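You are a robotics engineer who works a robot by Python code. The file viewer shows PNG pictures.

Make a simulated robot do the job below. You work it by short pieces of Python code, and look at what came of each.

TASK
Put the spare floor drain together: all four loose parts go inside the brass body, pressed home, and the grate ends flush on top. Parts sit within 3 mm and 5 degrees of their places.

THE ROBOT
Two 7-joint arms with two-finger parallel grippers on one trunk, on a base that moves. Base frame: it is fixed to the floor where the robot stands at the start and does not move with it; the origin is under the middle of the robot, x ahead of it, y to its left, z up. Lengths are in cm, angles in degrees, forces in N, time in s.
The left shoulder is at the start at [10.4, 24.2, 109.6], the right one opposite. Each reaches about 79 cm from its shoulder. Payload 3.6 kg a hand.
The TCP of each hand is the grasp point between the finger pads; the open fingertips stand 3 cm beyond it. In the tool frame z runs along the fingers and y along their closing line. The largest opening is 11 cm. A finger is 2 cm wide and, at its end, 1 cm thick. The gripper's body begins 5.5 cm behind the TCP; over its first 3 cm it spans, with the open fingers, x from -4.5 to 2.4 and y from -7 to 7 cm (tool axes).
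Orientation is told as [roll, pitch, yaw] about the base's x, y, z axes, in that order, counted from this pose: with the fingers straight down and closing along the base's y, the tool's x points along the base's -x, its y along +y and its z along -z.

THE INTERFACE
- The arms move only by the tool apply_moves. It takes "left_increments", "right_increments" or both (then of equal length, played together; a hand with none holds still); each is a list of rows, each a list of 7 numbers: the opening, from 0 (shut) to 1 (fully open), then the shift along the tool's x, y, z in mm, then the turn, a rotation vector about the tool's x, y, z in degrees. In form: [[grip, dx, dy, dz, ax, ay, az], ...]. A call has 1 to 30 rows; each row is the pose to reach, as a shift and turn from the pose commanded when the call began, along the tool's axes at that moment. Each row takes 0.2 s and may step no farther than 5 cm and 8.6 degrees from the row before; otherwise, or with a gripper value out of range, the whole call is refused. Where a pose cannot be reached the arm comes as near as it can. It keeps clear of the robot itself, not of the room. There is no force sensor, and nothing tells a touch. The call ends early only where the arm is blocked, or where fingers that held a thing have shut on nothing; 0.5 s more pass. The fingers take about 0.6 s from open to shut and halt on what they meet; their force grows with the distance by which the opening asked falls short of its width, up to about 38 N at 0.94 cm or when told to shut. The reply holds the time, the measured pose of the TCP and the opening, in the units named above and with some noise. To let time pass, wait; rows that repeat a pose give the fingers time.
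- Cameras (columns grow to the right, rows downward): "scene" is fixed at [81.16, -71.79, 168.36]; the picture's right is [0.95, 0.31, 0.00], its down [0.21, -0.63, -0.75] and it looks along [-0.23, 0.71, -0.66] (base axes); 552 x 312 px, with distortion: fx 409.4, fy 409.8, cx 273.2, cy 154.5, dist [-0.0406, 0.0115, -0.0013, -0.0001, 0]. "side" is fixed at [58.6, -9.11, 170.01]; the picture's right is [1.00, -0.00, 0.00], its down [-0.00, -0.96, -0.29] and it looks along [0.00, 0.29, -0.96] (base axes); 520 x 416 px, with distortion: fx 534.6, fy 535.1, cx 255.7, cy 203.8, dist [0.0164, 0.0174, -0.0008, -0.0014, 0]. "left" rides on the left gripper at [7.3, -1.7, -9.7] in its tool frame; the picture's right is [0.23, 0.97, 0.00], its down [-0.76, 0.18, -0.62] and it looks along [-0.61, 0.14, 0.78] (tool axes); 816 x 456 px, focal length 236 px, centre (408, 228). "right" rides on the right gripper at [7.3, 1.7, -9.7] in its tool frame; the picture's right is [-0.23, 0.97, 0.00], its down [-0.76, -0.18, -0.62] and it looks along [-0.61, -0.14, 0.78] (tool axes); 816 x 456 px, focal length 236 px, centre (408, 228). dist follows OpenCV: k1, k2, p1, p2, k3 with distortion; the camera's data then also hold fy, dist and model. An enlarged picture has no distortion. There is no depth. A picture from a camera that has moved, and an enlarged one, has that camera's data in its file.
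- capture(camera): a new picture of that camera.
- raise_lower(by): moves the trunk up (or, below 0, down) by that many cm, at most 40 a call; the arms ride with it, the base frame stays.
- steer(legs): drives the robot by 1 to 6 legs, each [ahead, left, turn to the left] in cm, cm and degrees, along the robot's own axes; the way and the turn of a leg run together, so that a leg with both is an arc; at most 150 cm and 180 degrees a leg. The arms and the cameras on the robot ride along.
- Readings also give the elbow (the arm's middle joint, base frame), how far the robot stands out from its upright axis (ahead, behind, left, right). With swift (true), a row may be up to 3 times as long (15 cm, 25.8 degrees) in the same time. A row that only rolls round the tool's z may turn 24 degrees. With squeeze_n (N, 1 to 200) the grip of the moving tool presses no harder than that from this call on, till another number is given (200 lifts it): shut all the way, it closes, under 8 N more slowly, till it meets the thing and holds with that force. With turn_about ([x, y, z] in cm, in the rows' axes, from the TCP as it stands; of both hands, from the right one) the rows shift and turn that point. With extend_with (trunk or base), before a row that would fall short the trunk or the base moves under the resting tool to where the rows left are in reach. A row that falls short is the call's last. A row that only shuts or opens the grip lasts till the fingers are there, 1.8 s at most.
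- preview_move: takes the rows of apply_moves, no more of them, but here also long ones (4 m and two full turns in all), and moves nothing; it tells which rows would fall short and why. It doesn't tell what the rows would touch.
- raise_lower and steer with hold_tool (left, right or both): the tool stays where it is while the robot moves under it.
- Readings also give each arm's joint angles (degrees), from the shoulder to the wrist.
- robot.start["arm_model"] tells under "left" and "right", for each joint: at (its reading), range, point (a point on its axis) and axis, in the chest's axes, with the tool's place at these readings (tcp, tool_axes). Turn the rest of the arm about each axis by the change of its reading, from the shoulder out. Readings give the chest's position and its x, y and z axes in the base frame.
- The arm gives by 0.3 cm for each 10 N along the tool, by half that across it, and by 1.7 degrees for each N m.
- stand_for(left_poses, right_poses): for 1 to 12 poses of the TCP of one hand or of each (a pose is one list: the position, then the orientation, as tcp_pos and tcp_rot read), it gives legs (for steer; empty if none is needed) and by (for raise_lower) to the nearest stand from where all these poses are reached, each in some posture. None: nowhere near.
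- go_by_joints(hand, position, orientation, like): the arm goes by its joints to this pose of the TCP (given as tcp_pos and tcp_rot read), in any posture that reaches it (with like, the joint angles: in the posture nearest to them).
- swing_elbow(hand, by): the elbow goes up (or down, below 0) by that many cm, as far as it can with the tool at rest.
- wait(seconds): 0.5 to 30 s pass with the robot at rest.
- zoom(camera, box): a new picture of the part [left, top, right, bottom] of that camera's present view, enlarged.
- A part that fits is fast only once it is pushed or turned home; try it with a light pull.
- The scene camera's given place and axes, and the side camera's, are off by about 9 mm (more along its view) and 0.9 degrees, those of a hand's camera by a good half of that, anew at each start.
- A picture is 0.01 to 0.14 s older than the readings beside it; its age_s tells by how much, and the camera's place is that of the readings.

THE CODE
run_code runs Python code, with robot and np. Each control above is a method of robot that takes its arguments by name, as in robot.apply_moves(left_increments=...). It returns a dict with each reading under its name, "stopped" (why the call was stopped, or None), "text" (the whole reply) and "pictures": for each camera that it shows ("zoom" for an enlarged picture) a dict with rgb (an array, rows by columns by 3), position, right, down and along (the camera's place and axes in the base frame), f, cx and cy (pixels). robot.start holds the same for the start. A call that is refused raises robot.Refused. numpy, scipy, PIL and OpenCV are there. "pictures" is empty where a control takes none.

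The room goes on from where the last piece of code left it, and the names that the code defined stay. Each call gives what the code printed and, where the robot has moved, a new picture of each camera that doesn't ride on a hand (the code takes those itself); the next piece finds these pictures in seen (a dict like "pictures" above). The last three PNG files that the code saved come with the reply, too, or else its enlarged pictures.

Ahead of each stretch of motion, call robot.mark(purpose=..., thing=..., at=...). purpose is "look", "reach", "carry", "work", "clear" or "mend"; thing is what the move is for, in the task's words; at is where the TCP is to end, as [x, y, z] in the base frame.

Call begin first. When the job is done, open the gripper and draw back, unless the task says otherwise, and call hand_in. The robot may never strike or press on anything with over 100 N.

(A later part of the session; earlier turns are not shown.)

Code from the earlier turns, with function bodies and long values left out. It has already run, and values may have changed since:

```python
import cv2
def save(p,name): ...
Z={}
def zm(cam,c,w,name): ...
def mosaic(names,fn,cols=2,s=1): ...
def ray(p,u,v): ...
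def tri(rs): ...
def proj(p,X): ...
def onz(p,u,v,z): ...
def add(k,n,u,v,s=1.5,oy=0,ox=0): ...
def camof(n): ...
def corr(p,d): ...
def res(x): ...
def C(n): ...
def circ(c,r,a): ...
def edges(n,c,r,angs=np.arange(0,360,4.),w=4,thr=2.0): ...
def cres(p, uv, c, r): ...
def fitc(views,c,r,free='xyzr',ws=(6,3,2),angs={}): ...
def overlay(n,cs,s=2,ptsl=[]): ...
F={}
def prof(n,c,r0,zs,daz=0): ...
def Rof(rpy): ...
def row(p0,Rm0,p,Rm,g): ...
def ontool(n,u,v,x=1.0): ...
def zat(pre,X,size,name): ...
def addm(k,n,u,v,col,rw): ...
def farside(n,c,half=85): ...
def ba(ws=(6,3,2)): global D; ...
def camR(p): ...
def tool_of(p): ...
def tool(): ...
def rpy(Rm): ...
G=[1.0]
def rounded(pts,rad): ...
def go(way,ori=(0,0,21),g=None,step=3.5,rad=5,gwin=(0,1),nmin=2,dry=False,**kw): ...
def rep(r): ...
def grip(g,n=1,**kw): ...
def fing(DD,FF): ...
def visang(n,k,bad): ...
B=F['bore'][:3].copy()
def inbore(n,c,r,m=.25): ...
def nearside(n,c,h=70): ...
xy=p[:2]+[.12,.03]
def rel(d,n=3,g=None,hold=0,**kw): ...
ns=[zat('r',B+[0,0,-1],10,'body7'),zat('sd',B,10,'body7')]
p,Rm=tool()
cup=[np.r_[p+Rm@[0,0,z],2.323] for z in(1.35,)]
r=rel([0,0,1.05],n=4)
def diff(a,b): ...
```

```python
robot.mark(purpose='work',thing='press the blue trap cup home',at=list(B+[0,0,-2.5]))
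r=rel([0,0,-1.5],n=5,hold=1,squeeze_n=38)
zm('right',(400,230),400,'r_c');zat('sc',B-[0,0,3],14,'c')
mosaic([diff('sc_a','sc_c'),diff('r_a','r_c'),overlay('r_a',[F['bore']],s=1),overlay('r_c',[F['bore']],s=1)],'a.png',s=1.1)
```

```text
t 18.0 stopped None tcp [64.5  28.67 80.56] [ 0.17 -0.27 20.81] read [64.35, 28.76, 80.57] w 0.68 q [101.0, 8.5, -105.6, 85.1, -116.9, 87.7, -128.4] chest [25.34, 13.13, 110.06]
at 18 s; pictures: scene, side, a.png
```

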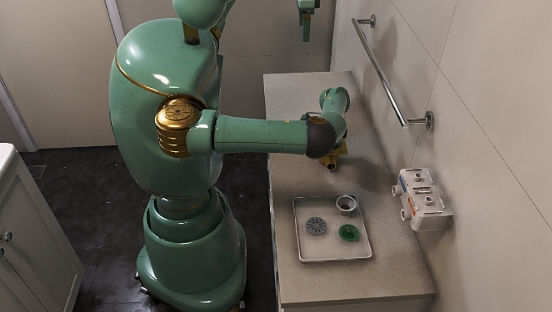

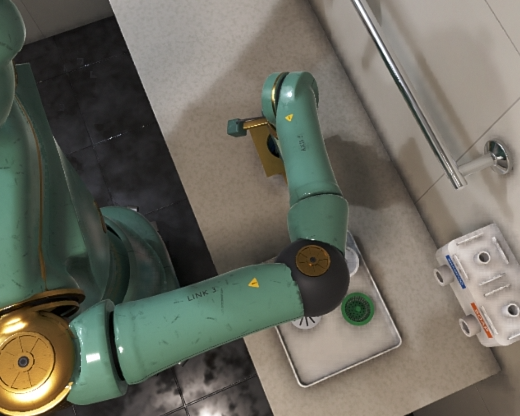

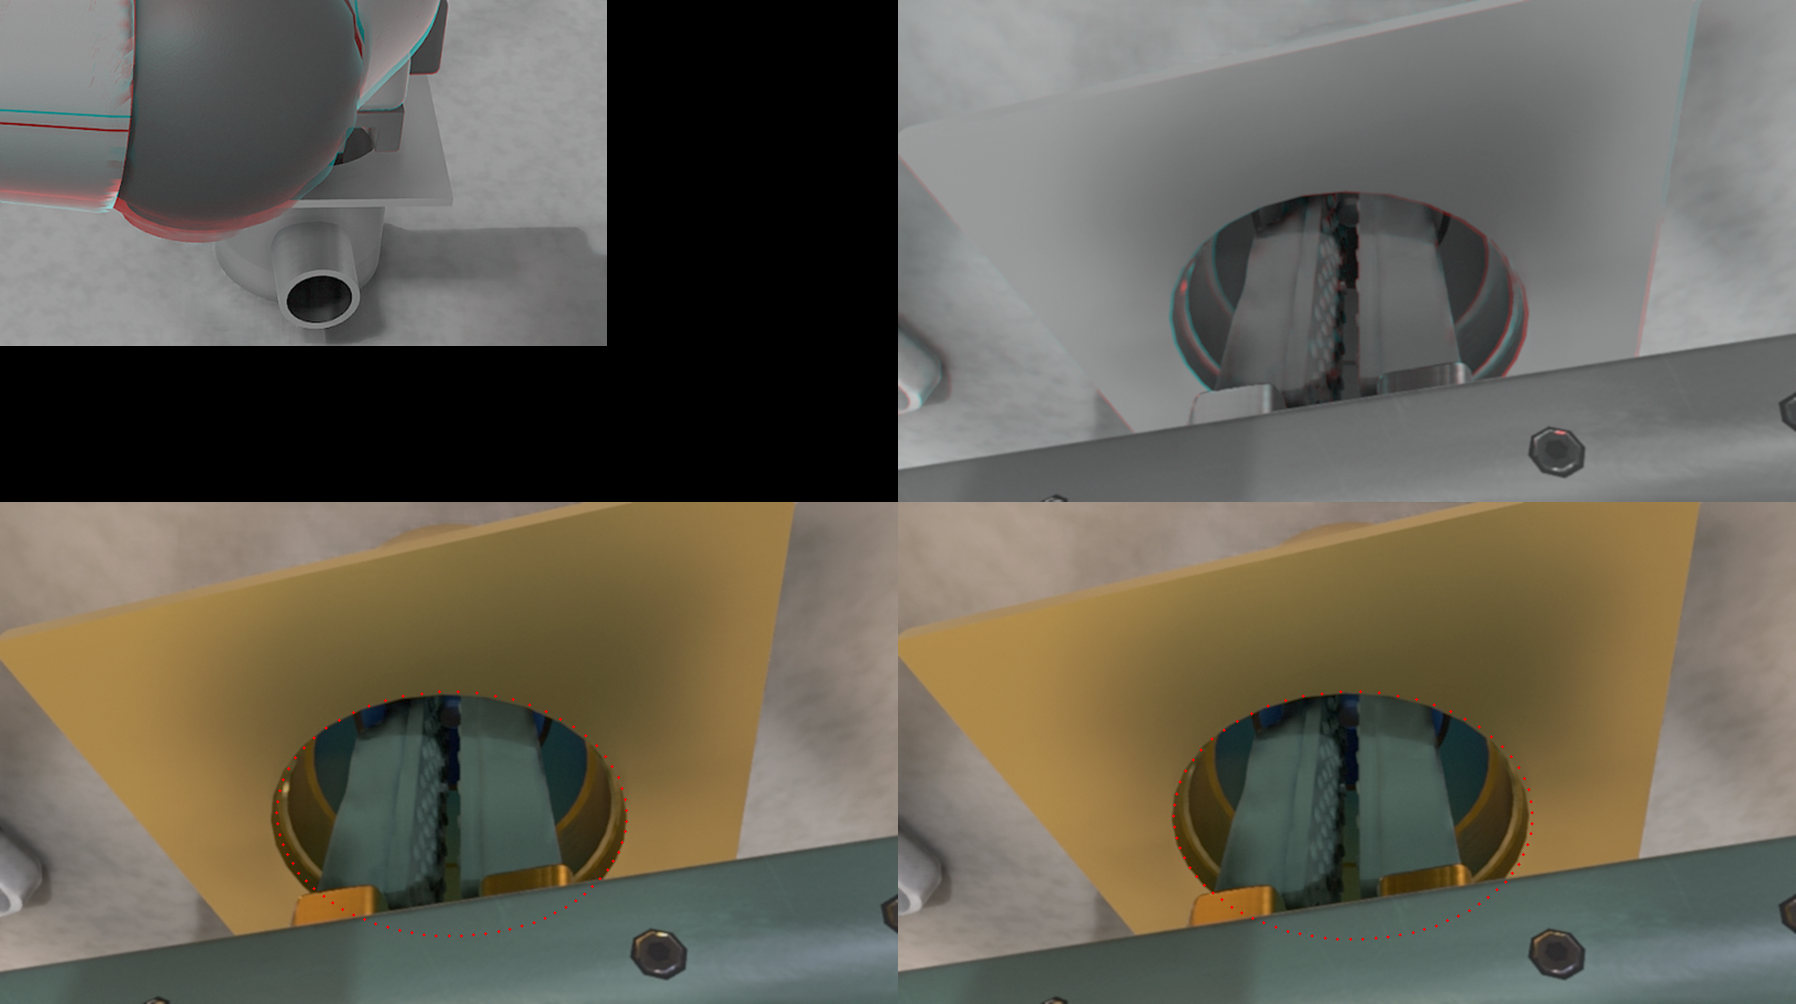

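```python
for nm,z,r_ in [('cyl bottom',-.7,2.443),('tube top',-2.0,1.3)]:
    c=F['white_o'][:3]+[0,0,z];vs=['sc_white','r_white','r_white1','r_white2','l_white1']
    for n in vs: print(nm,n,[(float(a),float(b)) for a,b in prof(n,F['white_o'][:3],r_,np.arange(z+.6,z-.6,-.02))[0]])
robot.mark(purpose='clear',thing='blue trap cup',at=list(B+[0,0,6]))
p,Rm=tool()
rows=[[0,0,0,-5,0,0,0],[0,0,0,-9.5,0,0,0],[.111,0,0,-10,0,0,0],[.111,0,0,-10.5,0,0,0],[.111,0,0,-12,0,0,0]]+[[.111,0,0,-z,0,0,0] for z in(18,30,48,68,85,95)]
r=robot.apply_moves(right_increments=rows);G[0]=.111;rep(r)
ns=[zat('r',B+[0,0,-1],10,'body8'),zat('l',B,11,'body8'),zat('sd',B,10,'body8')]
cup=[np.r_[B+[0,0,-3.83],r_] for r_ in(2.323,2.114)]
mosaic([overlay(n,[F['bore']]+cup,s=1.1) for n in ns],'a.png')
```

```text
cyl bottom sc_white [(-0.7, 13.3), (-0.92, 1.2)]
cyl bottom r_white [(-0.22, 1.9), (-0.5, 1.8), (-0.7, 19.8)]
cyl bottom r_white1 [(-0.7, 22.8)]
cyl bottom r_white2 [(-0.2, 1.3), (-0.5, 1.5), (-0.7, 32.9), (-0.84, 1.1)]
cyl bottom l_white1 [(-0.2, 0.9), (-0.32, 1.1), (-0.54, 1.9), (-0.72, 17.1), (-0.86, 2.9)]
tube top sc_white [(-1.68, 1.0), (-1.92, 19.9)]
tube top r_white [(-1.46, 1.1), (-1.92, 23.6)]
tube top r_white1 [(-1.66, 1.2), (-1.92, 17.2)]
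tube top r_white2 [(-1.44, 0.9), (-1.58, 1.0), (-1.78, 1.7), (-1.92, 31.7)]
tube top l_white1 [(-1.46, 1.1), (-1.92, 19.0)]
t 20.8 stopped None tcp [64.5  28.66 89.09] [ 0.08  0.34 21.05] read [64.42, 28.59, 88.92] w 1.22 q [110.7, 9.8, -102.1, 88.4, -110.8, 95.0, -131.5] chest [25.43, 13.4, 110.17]
at 21 s; pictures: scene, side, a.png
```

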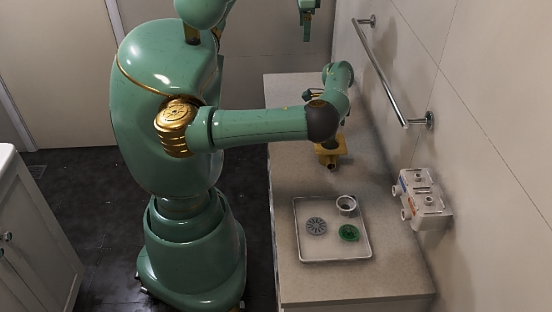

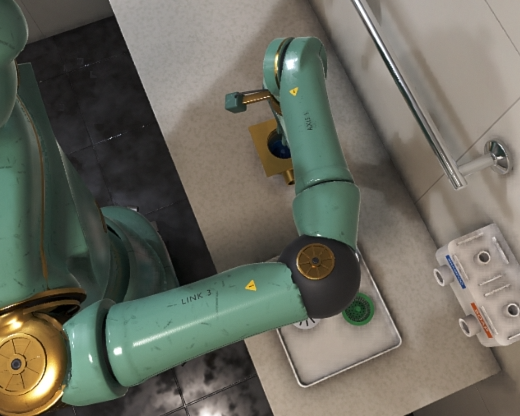

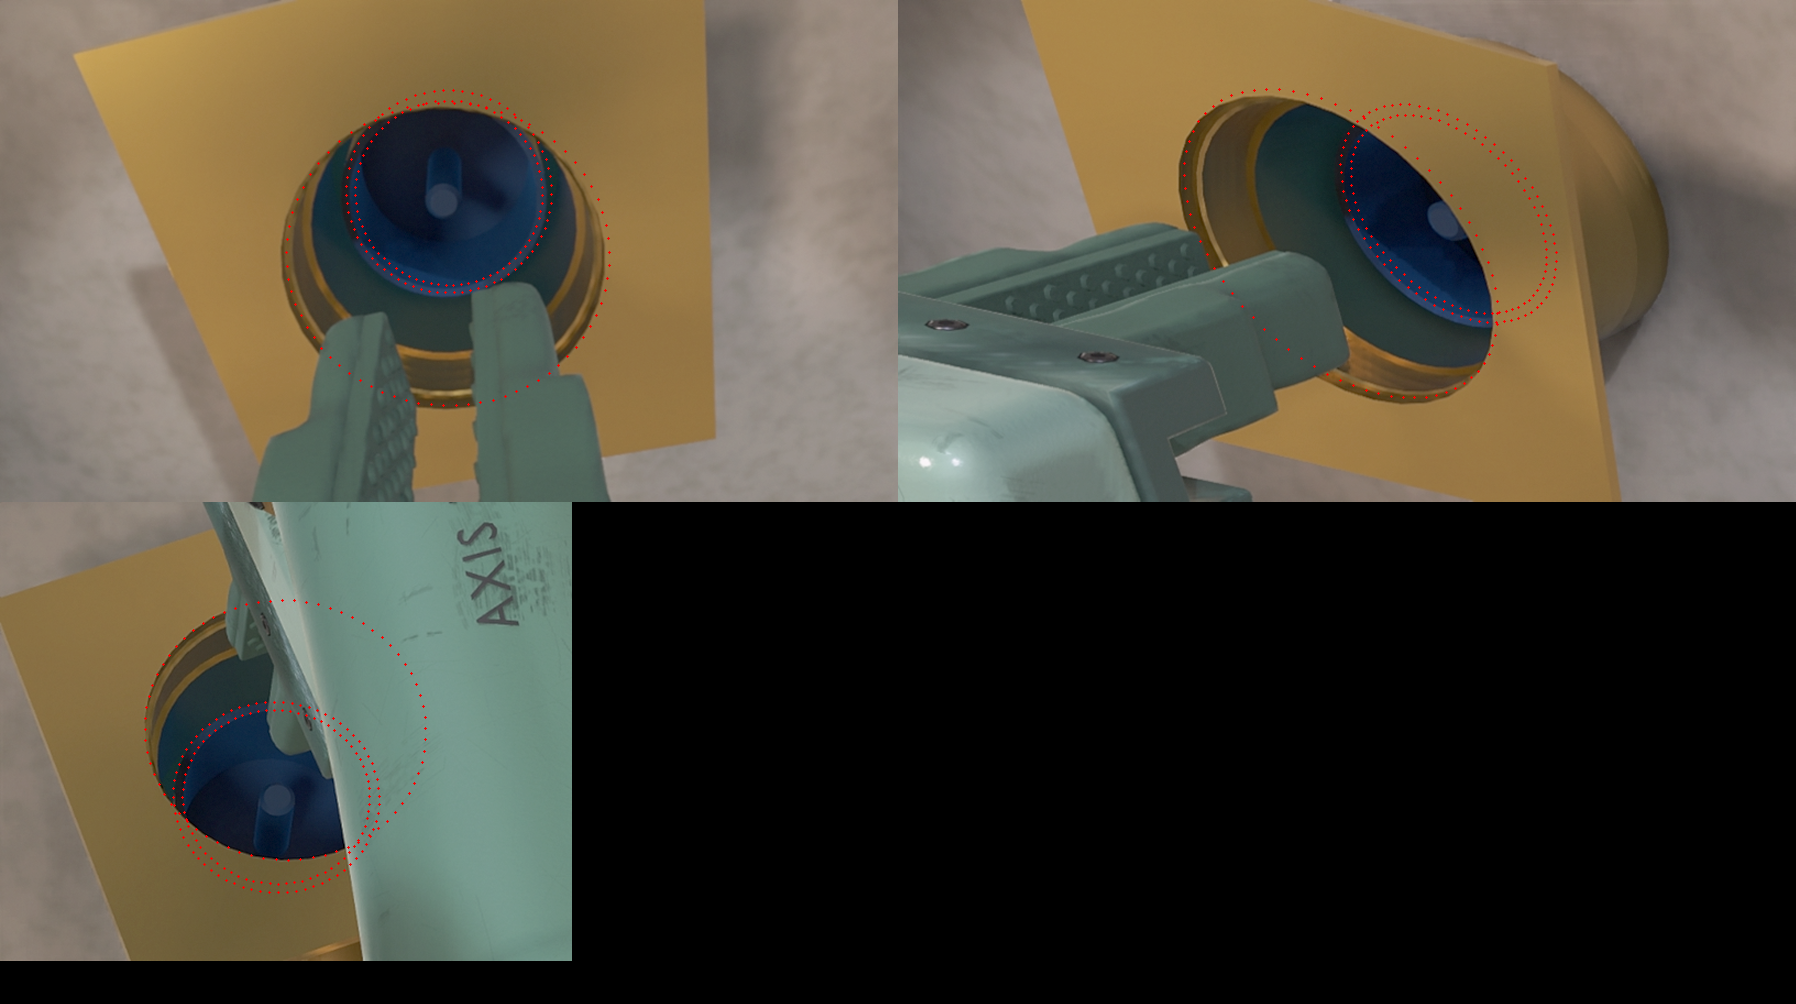

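```python
Wc=F['white_o'][:3].copy()
robot.mark(purpose='reach',thing='white funnel, from inside its mouth',at=list(Wc+[0,0,2.3]))
r=go([[Wc[0],Wc[1],89],Wc+[0,0,4.0]],g=.175,step=4.5,rad=6)
ns=[zat('r',Wc,9,'white9'),zat('sc',Wc,9,'white9'),zat('l',Wc,10,'white9')]
p,Rm=tool()
def tips(w): return [p+Rm@np.array([sx*1.05,sy*h,z]) for sx in(-1,1) for sy in(-1,1) for h,z in((w/2,3),(w/2+.96,3))]
v,e,_=fitc(['r_white9'],Wc,2.443,free='xyz',angs={'r_white9':nearside('r_white9',Wc,100)},ws=(8,3,2));print(v,e,Rm.T@(v[:3]-p))
v2,e,_=fitc(['r_white9'],Wc,2.443,free='xy',angs={'r_white9':nearside('r_white9',Wc,100)},ws=(8,3,2));print(v2,e,Rm.T@(v2[:3]-p))
mosaic([overlay(n,[F['white_o'],F['white_i']],s=1.1,ptsl=tips(1.92)) for n in ns],'a.png')
```

```text
t 22.9 stopped None tcp [74.05  7.81 84.44] [-0.14 -0.34 21.02] read [74.06, 7.83, 84.24] w 1.86 q [110.0, 44.9, -109.9, 103.0, -115.1, 88.1, -148.5] chest [25.32, 13.24, 109.98]
[74.07098687  7.78834764 80.40173599  2.443     ] 0.0472697042577469 [ 0.00755918 -0.020298    4.03539741]
[74.08203167  7.78927404 80.36798446  2.443     ] 0.00477541469721381 [-2.88476068e-03 -2.33148367e-02  4.06921803e+00]
at 23 s; pictures: scene, side, a.png
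```

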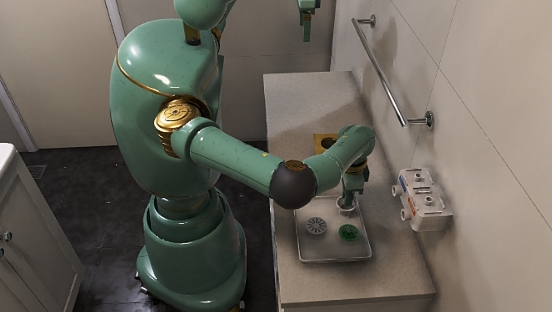

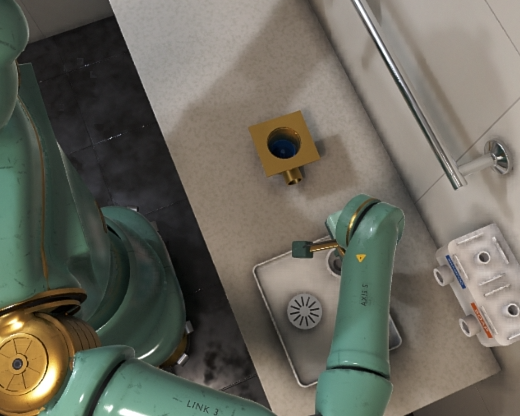

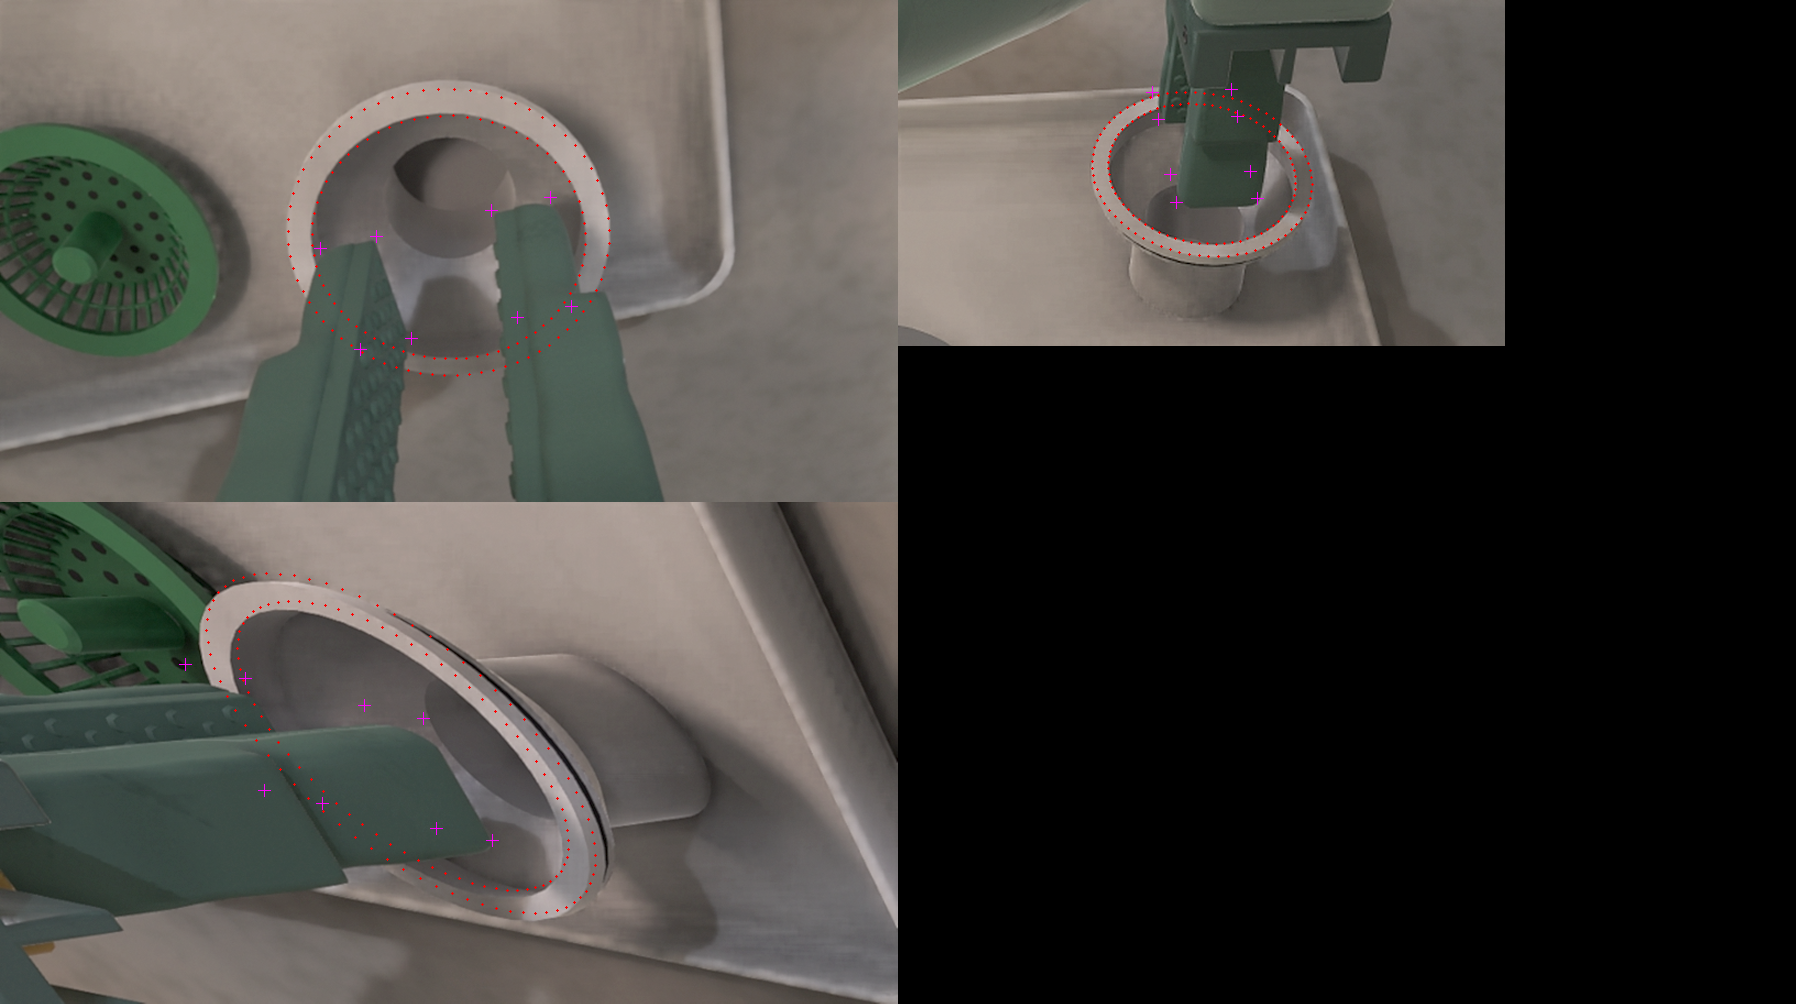

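```python
p,Rm=tool()
r=go([p+[0,-.01,-1.72]],step=.8)
zm('right',(403,185),230,'r_a');zat('sc',Wc,9,'a')
r=robot.apply_moves(right_increments=[[g,0,0,0,0,0,0] for g in(.21,.24,.275)],squeeze_n=25);G[0]=.275;rep(r)
zm('right',(403,185),230,'r_b');zat('sc',Wc,9,'b');zat('l',Wc,10,'b')
mosaic([diff('sc_a','sc_b'),diff('r_a','r_b'),'r_b','l_b'],'a.png',s=1.1)
```

```text
t 24.0 stopped None tcp [74.03  7.7  82.67] [ 0.28  0.31 20.99] read [74.0, 7.76, 82.55] w 1.86 q [107.6, 44.5, -110.0, 101.7, -115.2, 86.1, -148.3] chest [25.34, 13.24, 109.98]
t 29.7 stopped None tcp [74.03  7.81 82.81] [ 0.26 -0.09 21.05] read [73.98, 7.77, 82.57] w 2.49 q [107.6, 44.6, -110.0, 102.1, -115.6, 85.8, -147.8] chest [25.32, 13.24, 109.98]
at 30 s; pictures: scene, side, a.png
```

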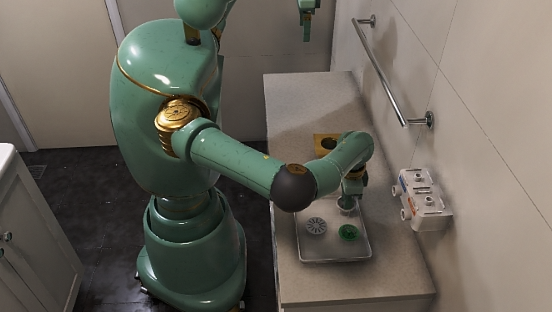

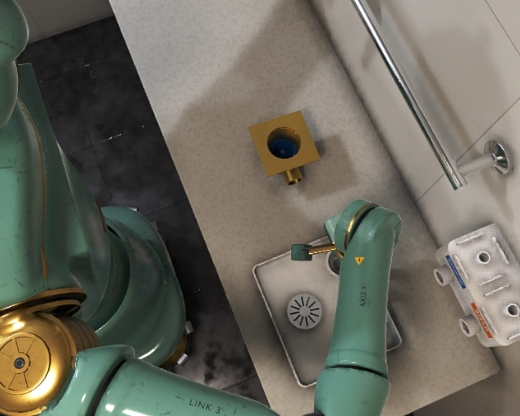

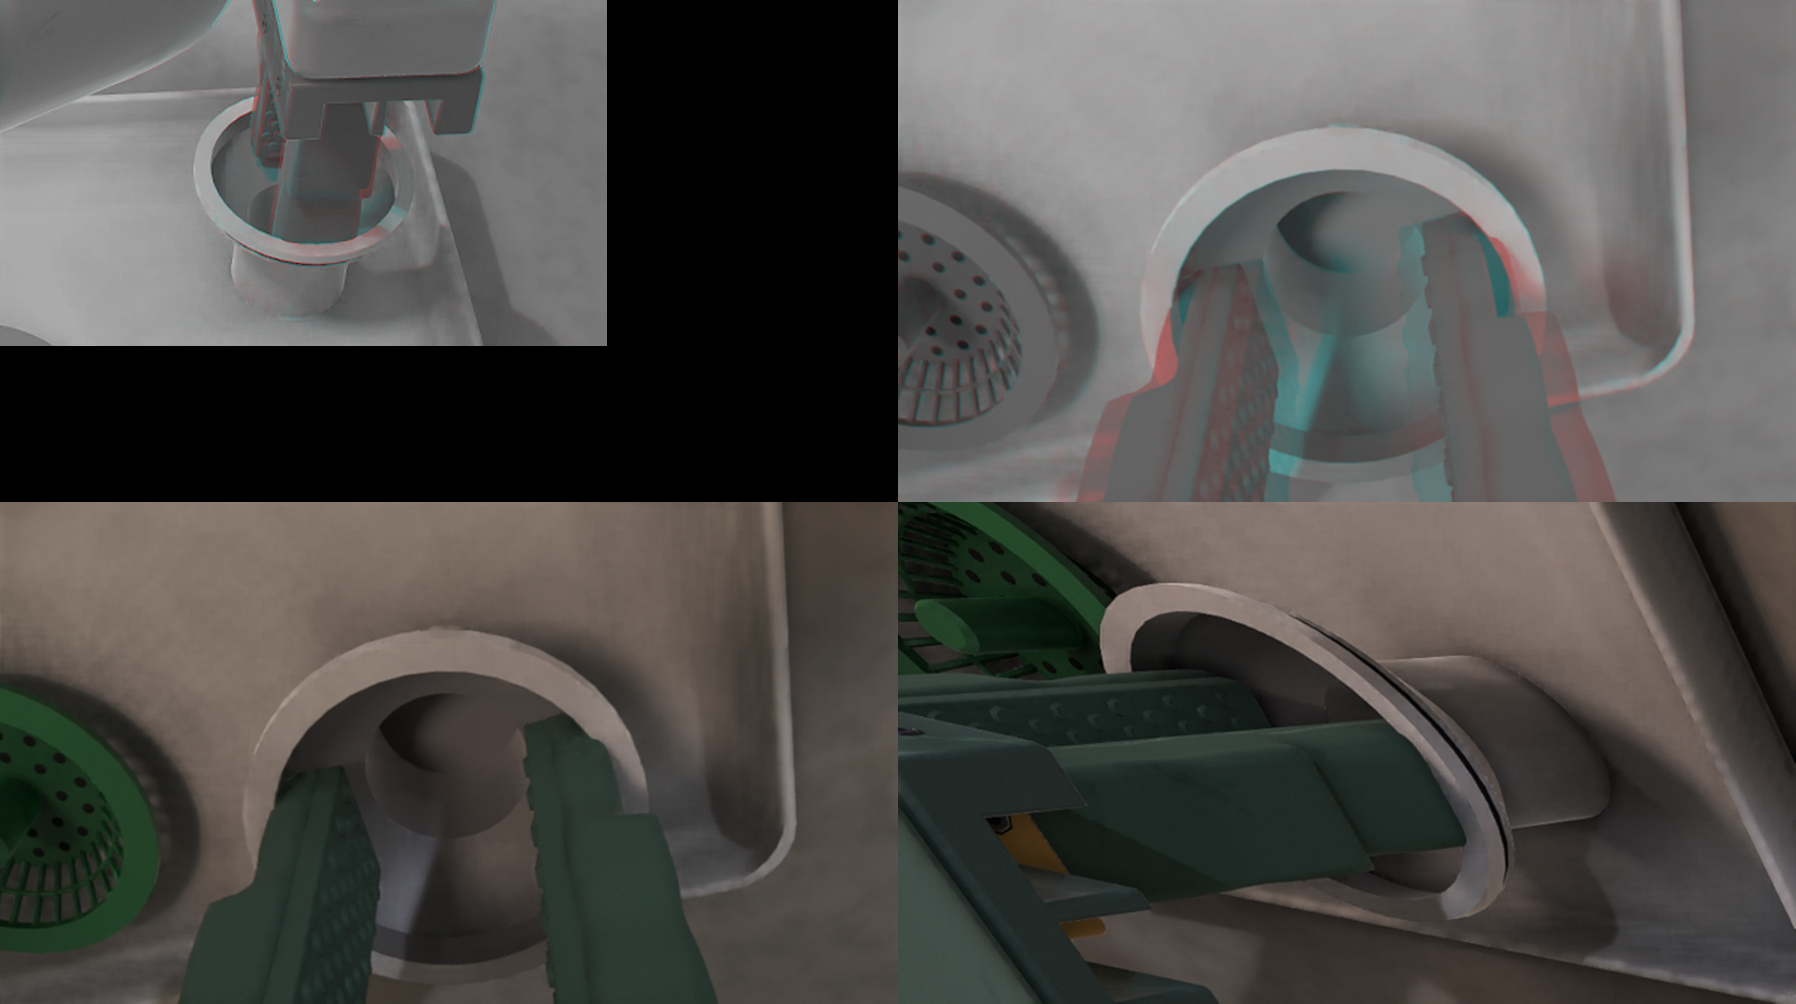

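```python
robot.mark(purpose='carry',thing='white funnel into the brass body',at=list(B+[0,0,.8]))
p,Rm=tool()
r=go([p+[0,0,1.2]],step=1.0)
zm('right',(403,185),230,'r_c');zat('sc',Wc,9,'c');zat('l',Wc,10,'c')
mosaic([diff('sc_b','sc_c'),diff('r_b','r_c'),'r_c','l_c'],'a.png',s=1.1)
```

```text
t 30.5 stopped None tcp [74.18  7.74 83.97] [-0.12  0.39 21.15] read [74.03, 7.77, 83.79] w 2.53 q [109.3, 44.5, -110.0, 102.2, -114.8, 87.8, -148.9] chest [25.32, 13.23, 109.98]
at 31 s; pictures: scene, side, a.png
```

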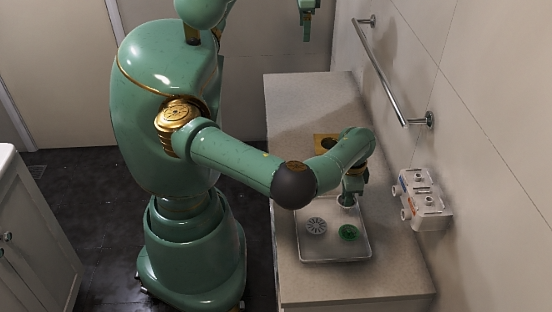

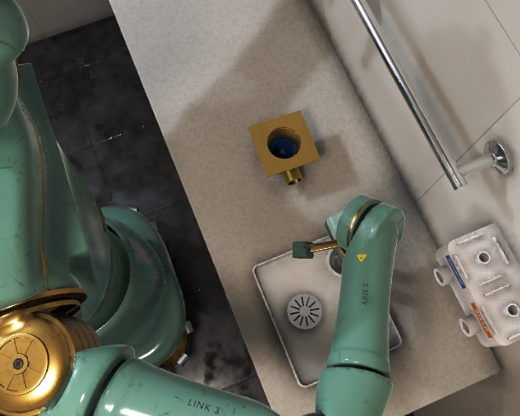

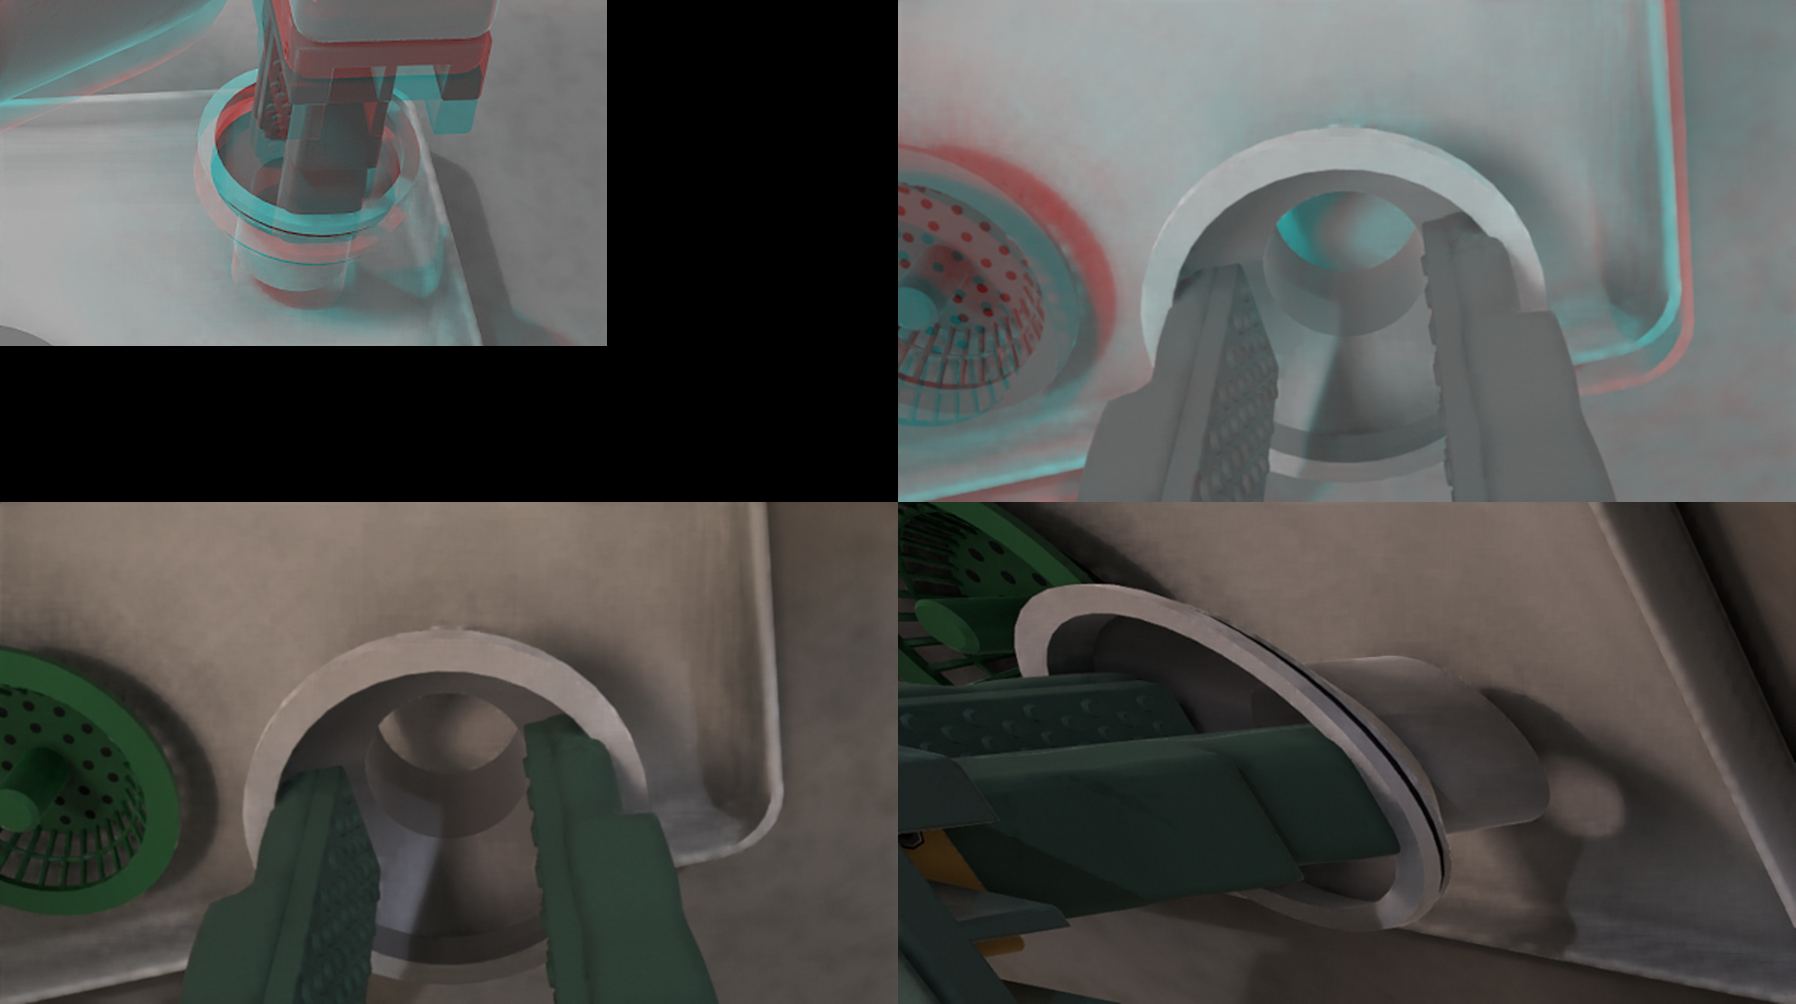

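```python
p,Rm=tool()
r=go([[p[0],p[1],92],[B[0],B[1],92.5],B+[0,0,4.0]],step=4.0,rad=4)
zm('right',(403,185),230,'r_d')
ns=[zat('r',B+[0,0,.5],12,'body10'),zat('l',B+[0,0,.5],12,'body10'),zat('sc',B+[0,0,.5],11,'body10'),zat('sd',B+[0,0,.5],11,'body10')]
p,Rm=tool();fun=[np.r_[p+Rm@[0,0,2.33],r_] for r_ in(2.866,2.443)]
mosaic([overlay(n,[F['bore']]+fun,s=1) for n in ns]+[diff('r_c','r_d')],'a.png')
```

```text
t 33.5 stopped None tcp [64.45 28.83 86.97] [ 6.000e-02 -1.000e-02  2.053e+01] read [64.42, 28.95, 86.84] w 2.54 q [108.8, 9.3, -103.4, 88.0, -112.0, 92.8, -129.7] chest [25.32, 13.26, 109.98]
at 33 s; pictures: scene, side, a.png
```

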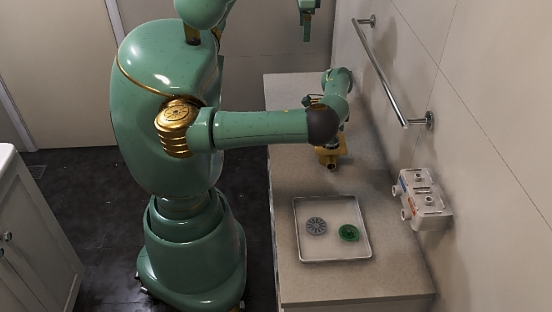

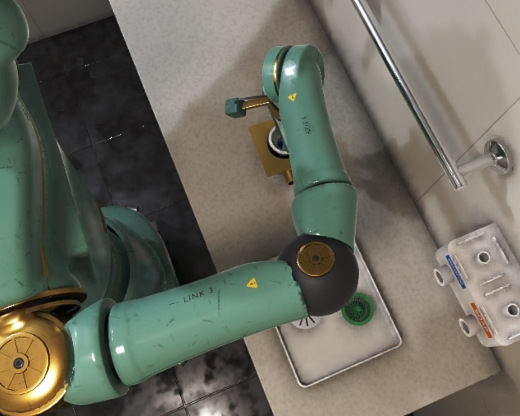

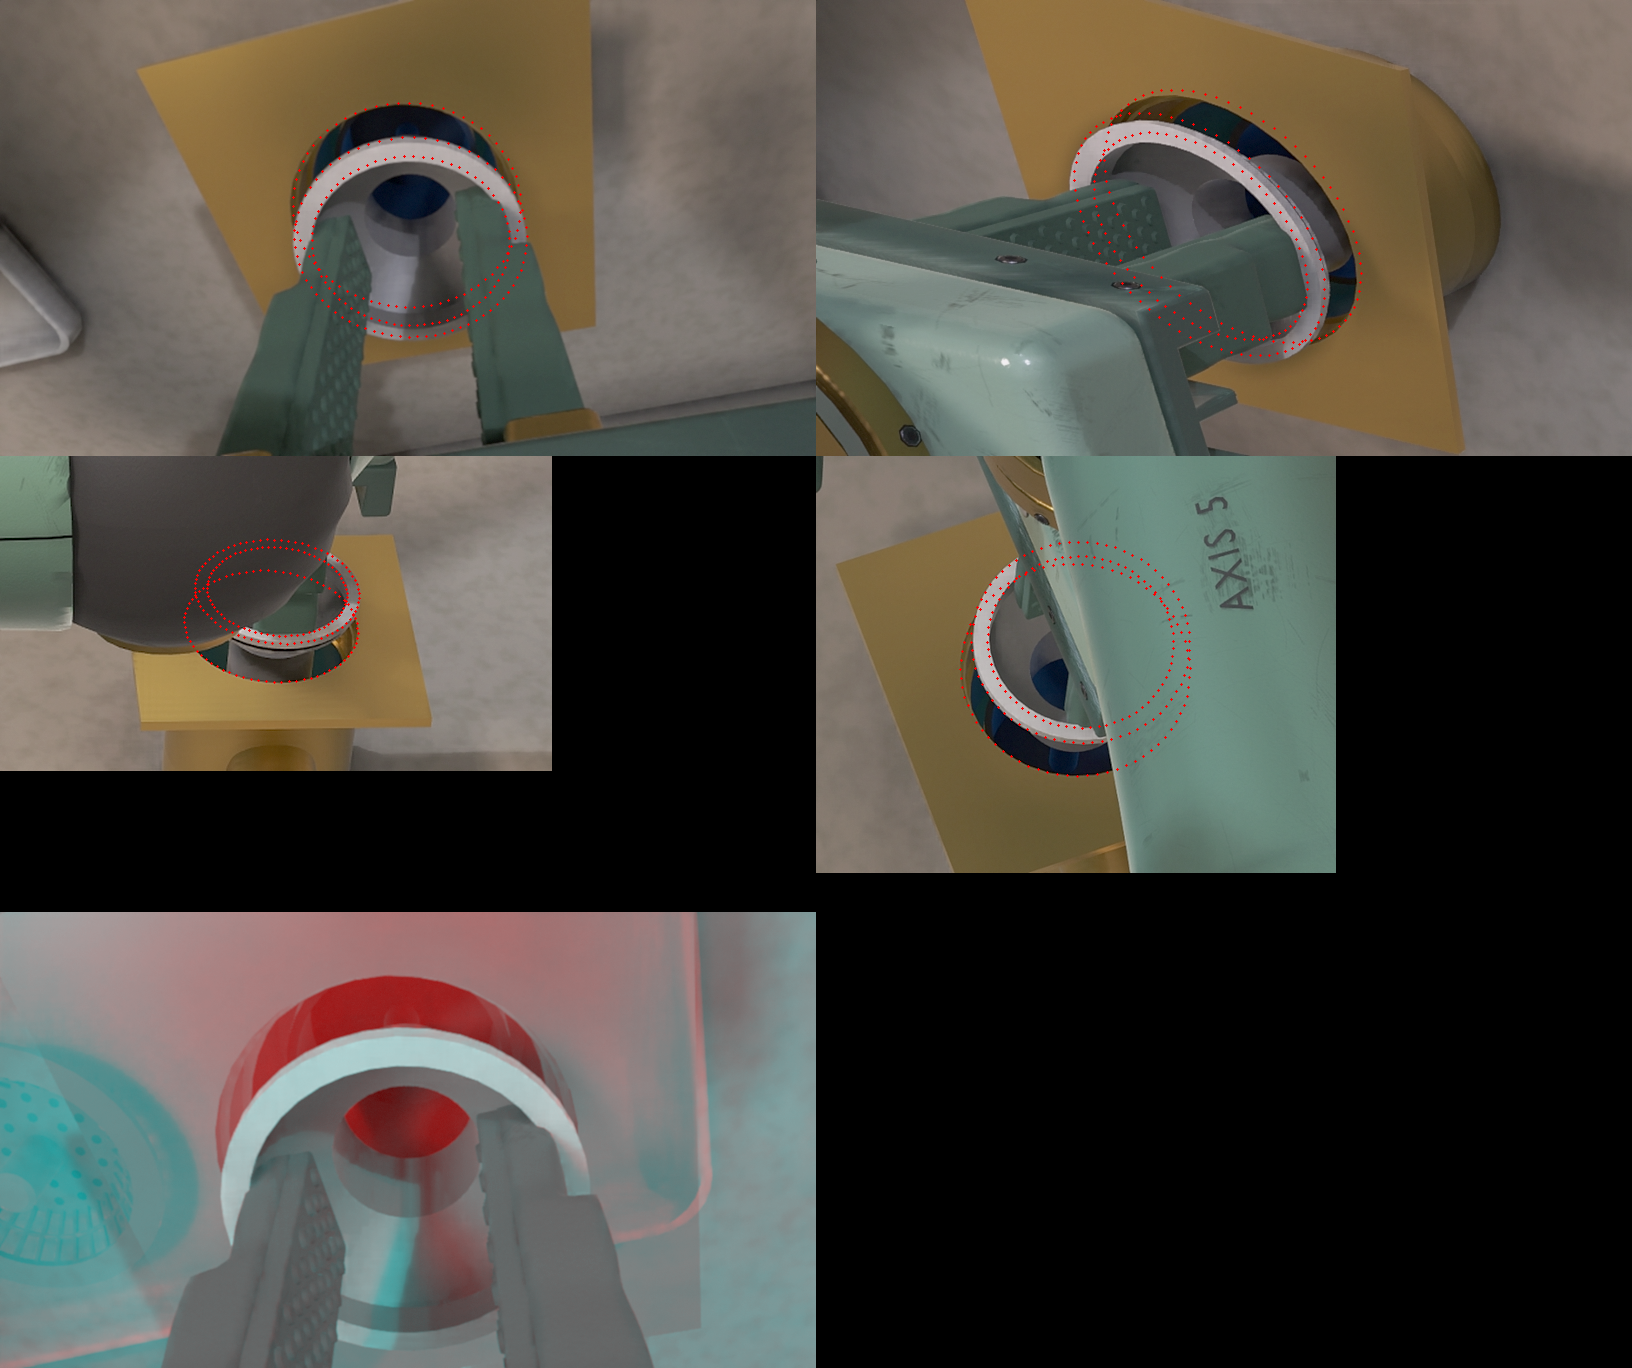

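```python
def reg(n,ang,free='xy'):
    v,e,_=fitc([n],B,3.056,free=free,angs={n:ang},ws=(8,4,2))
    Z[n]=dict(Z[n]);Z[n]['position']=Z[n]['position']+(B-v[:3]);print('reg',n,(B-v[:3]).round(3),round(e,2))
reg('r_body10',nearside('r_body10',B,85));reg('l_body10',nearside('l_body10',B,85))
c=fun[0][:3]+[.05,.05,0]
ang={'r_body10':np.r_[nearside('r_body10',c,50),farside('r_body10',c,18)],'l_body10':nearside('l_body10',c,100)[12:],'sd_body10':np.arange(135,255,3.),'sc_body10':np.arange(-50,50,3.)}
for vs in(['r_body10','l_body10','sd_body10','sc_body10'],['sd_body10','sc_body10','r_body10'],['l_body10','sd_body10']):
    v,e,_=fitc(vs,c,2.443,free='xyz',angs=ang,ws=(6,3,2));print(vs,(v[:3]-B).round(3),round(e,2))
mosaic([overlay(n,[F['bore'],v],s=1.1) for n in ns],'a.png')
```

```text
reg r_body10 [-0.055  0.074  0.   ] 0.5
reg l_body10 [-0.214  0.081  0.   ] 0.24
['r_body10', 'l_body10', 'sd_body10', 'sc_body10'] [0.103 0.194 1.556] 0.25
['sd_body10', 'sc_body10', 'r_body10'] [0.103 0.196 1.551] 0.25
['l_body10', 'sd_body10'] [0.104 0.182 1.59 ] 0.18
at 33 s; pictures: a.png
```

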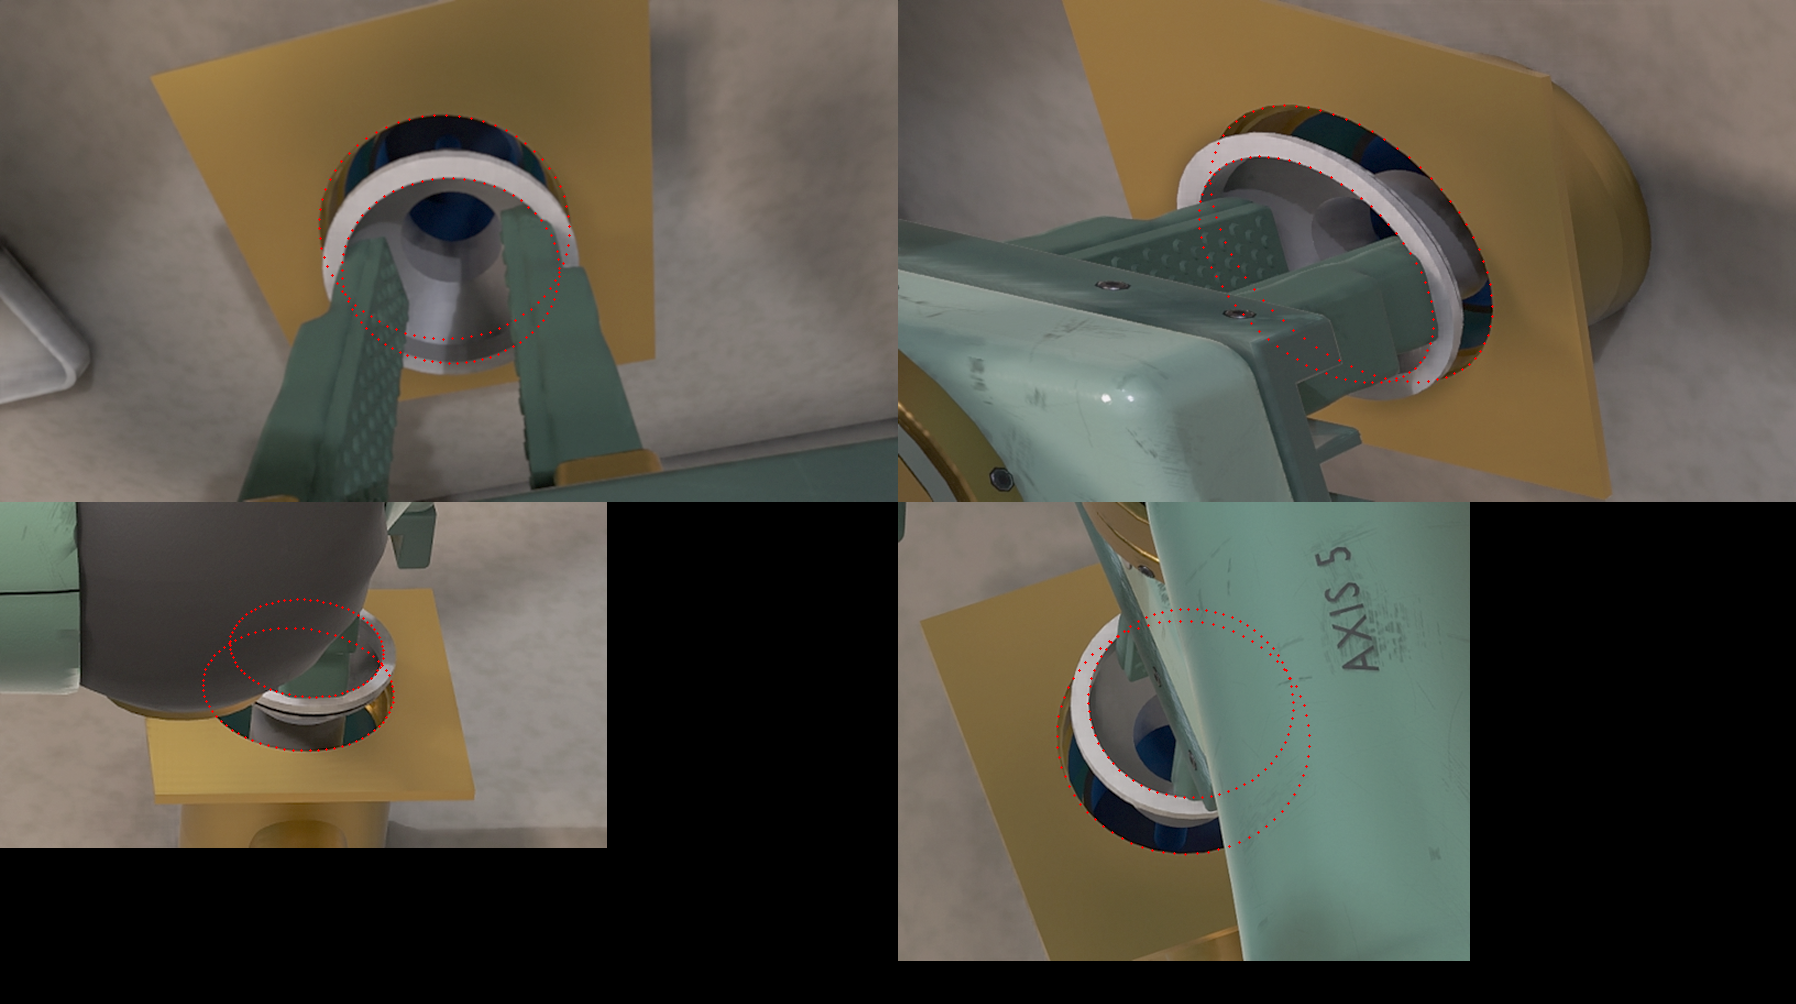

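```python
def meas_fun(zg,tag,show=True):
    ns=[zat('r',B+[0,0,zg/2],10,tag),zat('l',B+[0,0,zg/2],11,tag),zat('sd',B+[0,0,zg/2],10,tag),zat('sc',B+[0,0,zg/2],10,tag)]
    nr,nl,nd,nc=ns
    vb,e,_=fitc([nd],B,3.056,free='xy',angs={nd:np.arange(160,270,3.)},ws=(5,3,2));print('body shift',(vb[:3]-B).round(3))
    return ns
r=rel([-.10,-.19,-1.3],n=4)
ns=meas_fun(.25,'body11')
nr,nl,nd,nc=ns
reg(nr,nearside(nr,B,85));reg(nl,nearside(nl,B,85))
c=B+[0,0,.26]
ang={nr:np.r_[nearside(nr,c,50),farside(nr,c,18)],nl:nearside(nl,c,100)[12:],nd:np.arange(135,255,3.),nc:np.arange(-50,30,3.)}
v,e,_=fitc(ns,c,2.443,free='xyz',angs=ang,ws=(6,3,2));print((v[:3]-B).round(3),round(e,2))
mosaic([overlay(n,[F['bore'],v],s=1.1) for n in ns],'a.png')
```

```text
t 34.5 stopped None tcp [64.28 28.62 85.69] [ 0.19 -0.07 20.6 ] read [64.31, 28.65, 85.59] w 2.55 q [107.5, 9.6, -104.0, 88.5, -112.8, 91.5, -128.8] chest [25.33, 13.26, 109.98]
body shift [-0.001  0.015  0.   ]
reg r_body11 [-0.118 -0.048  0.   ] 0.69
reg l_body11 [-0.215  0.068  0.   ] 0.23
[ 0.003 -0.032  0.33 ] 0.32
at 35 s; pictures: scene, side, a.png
```

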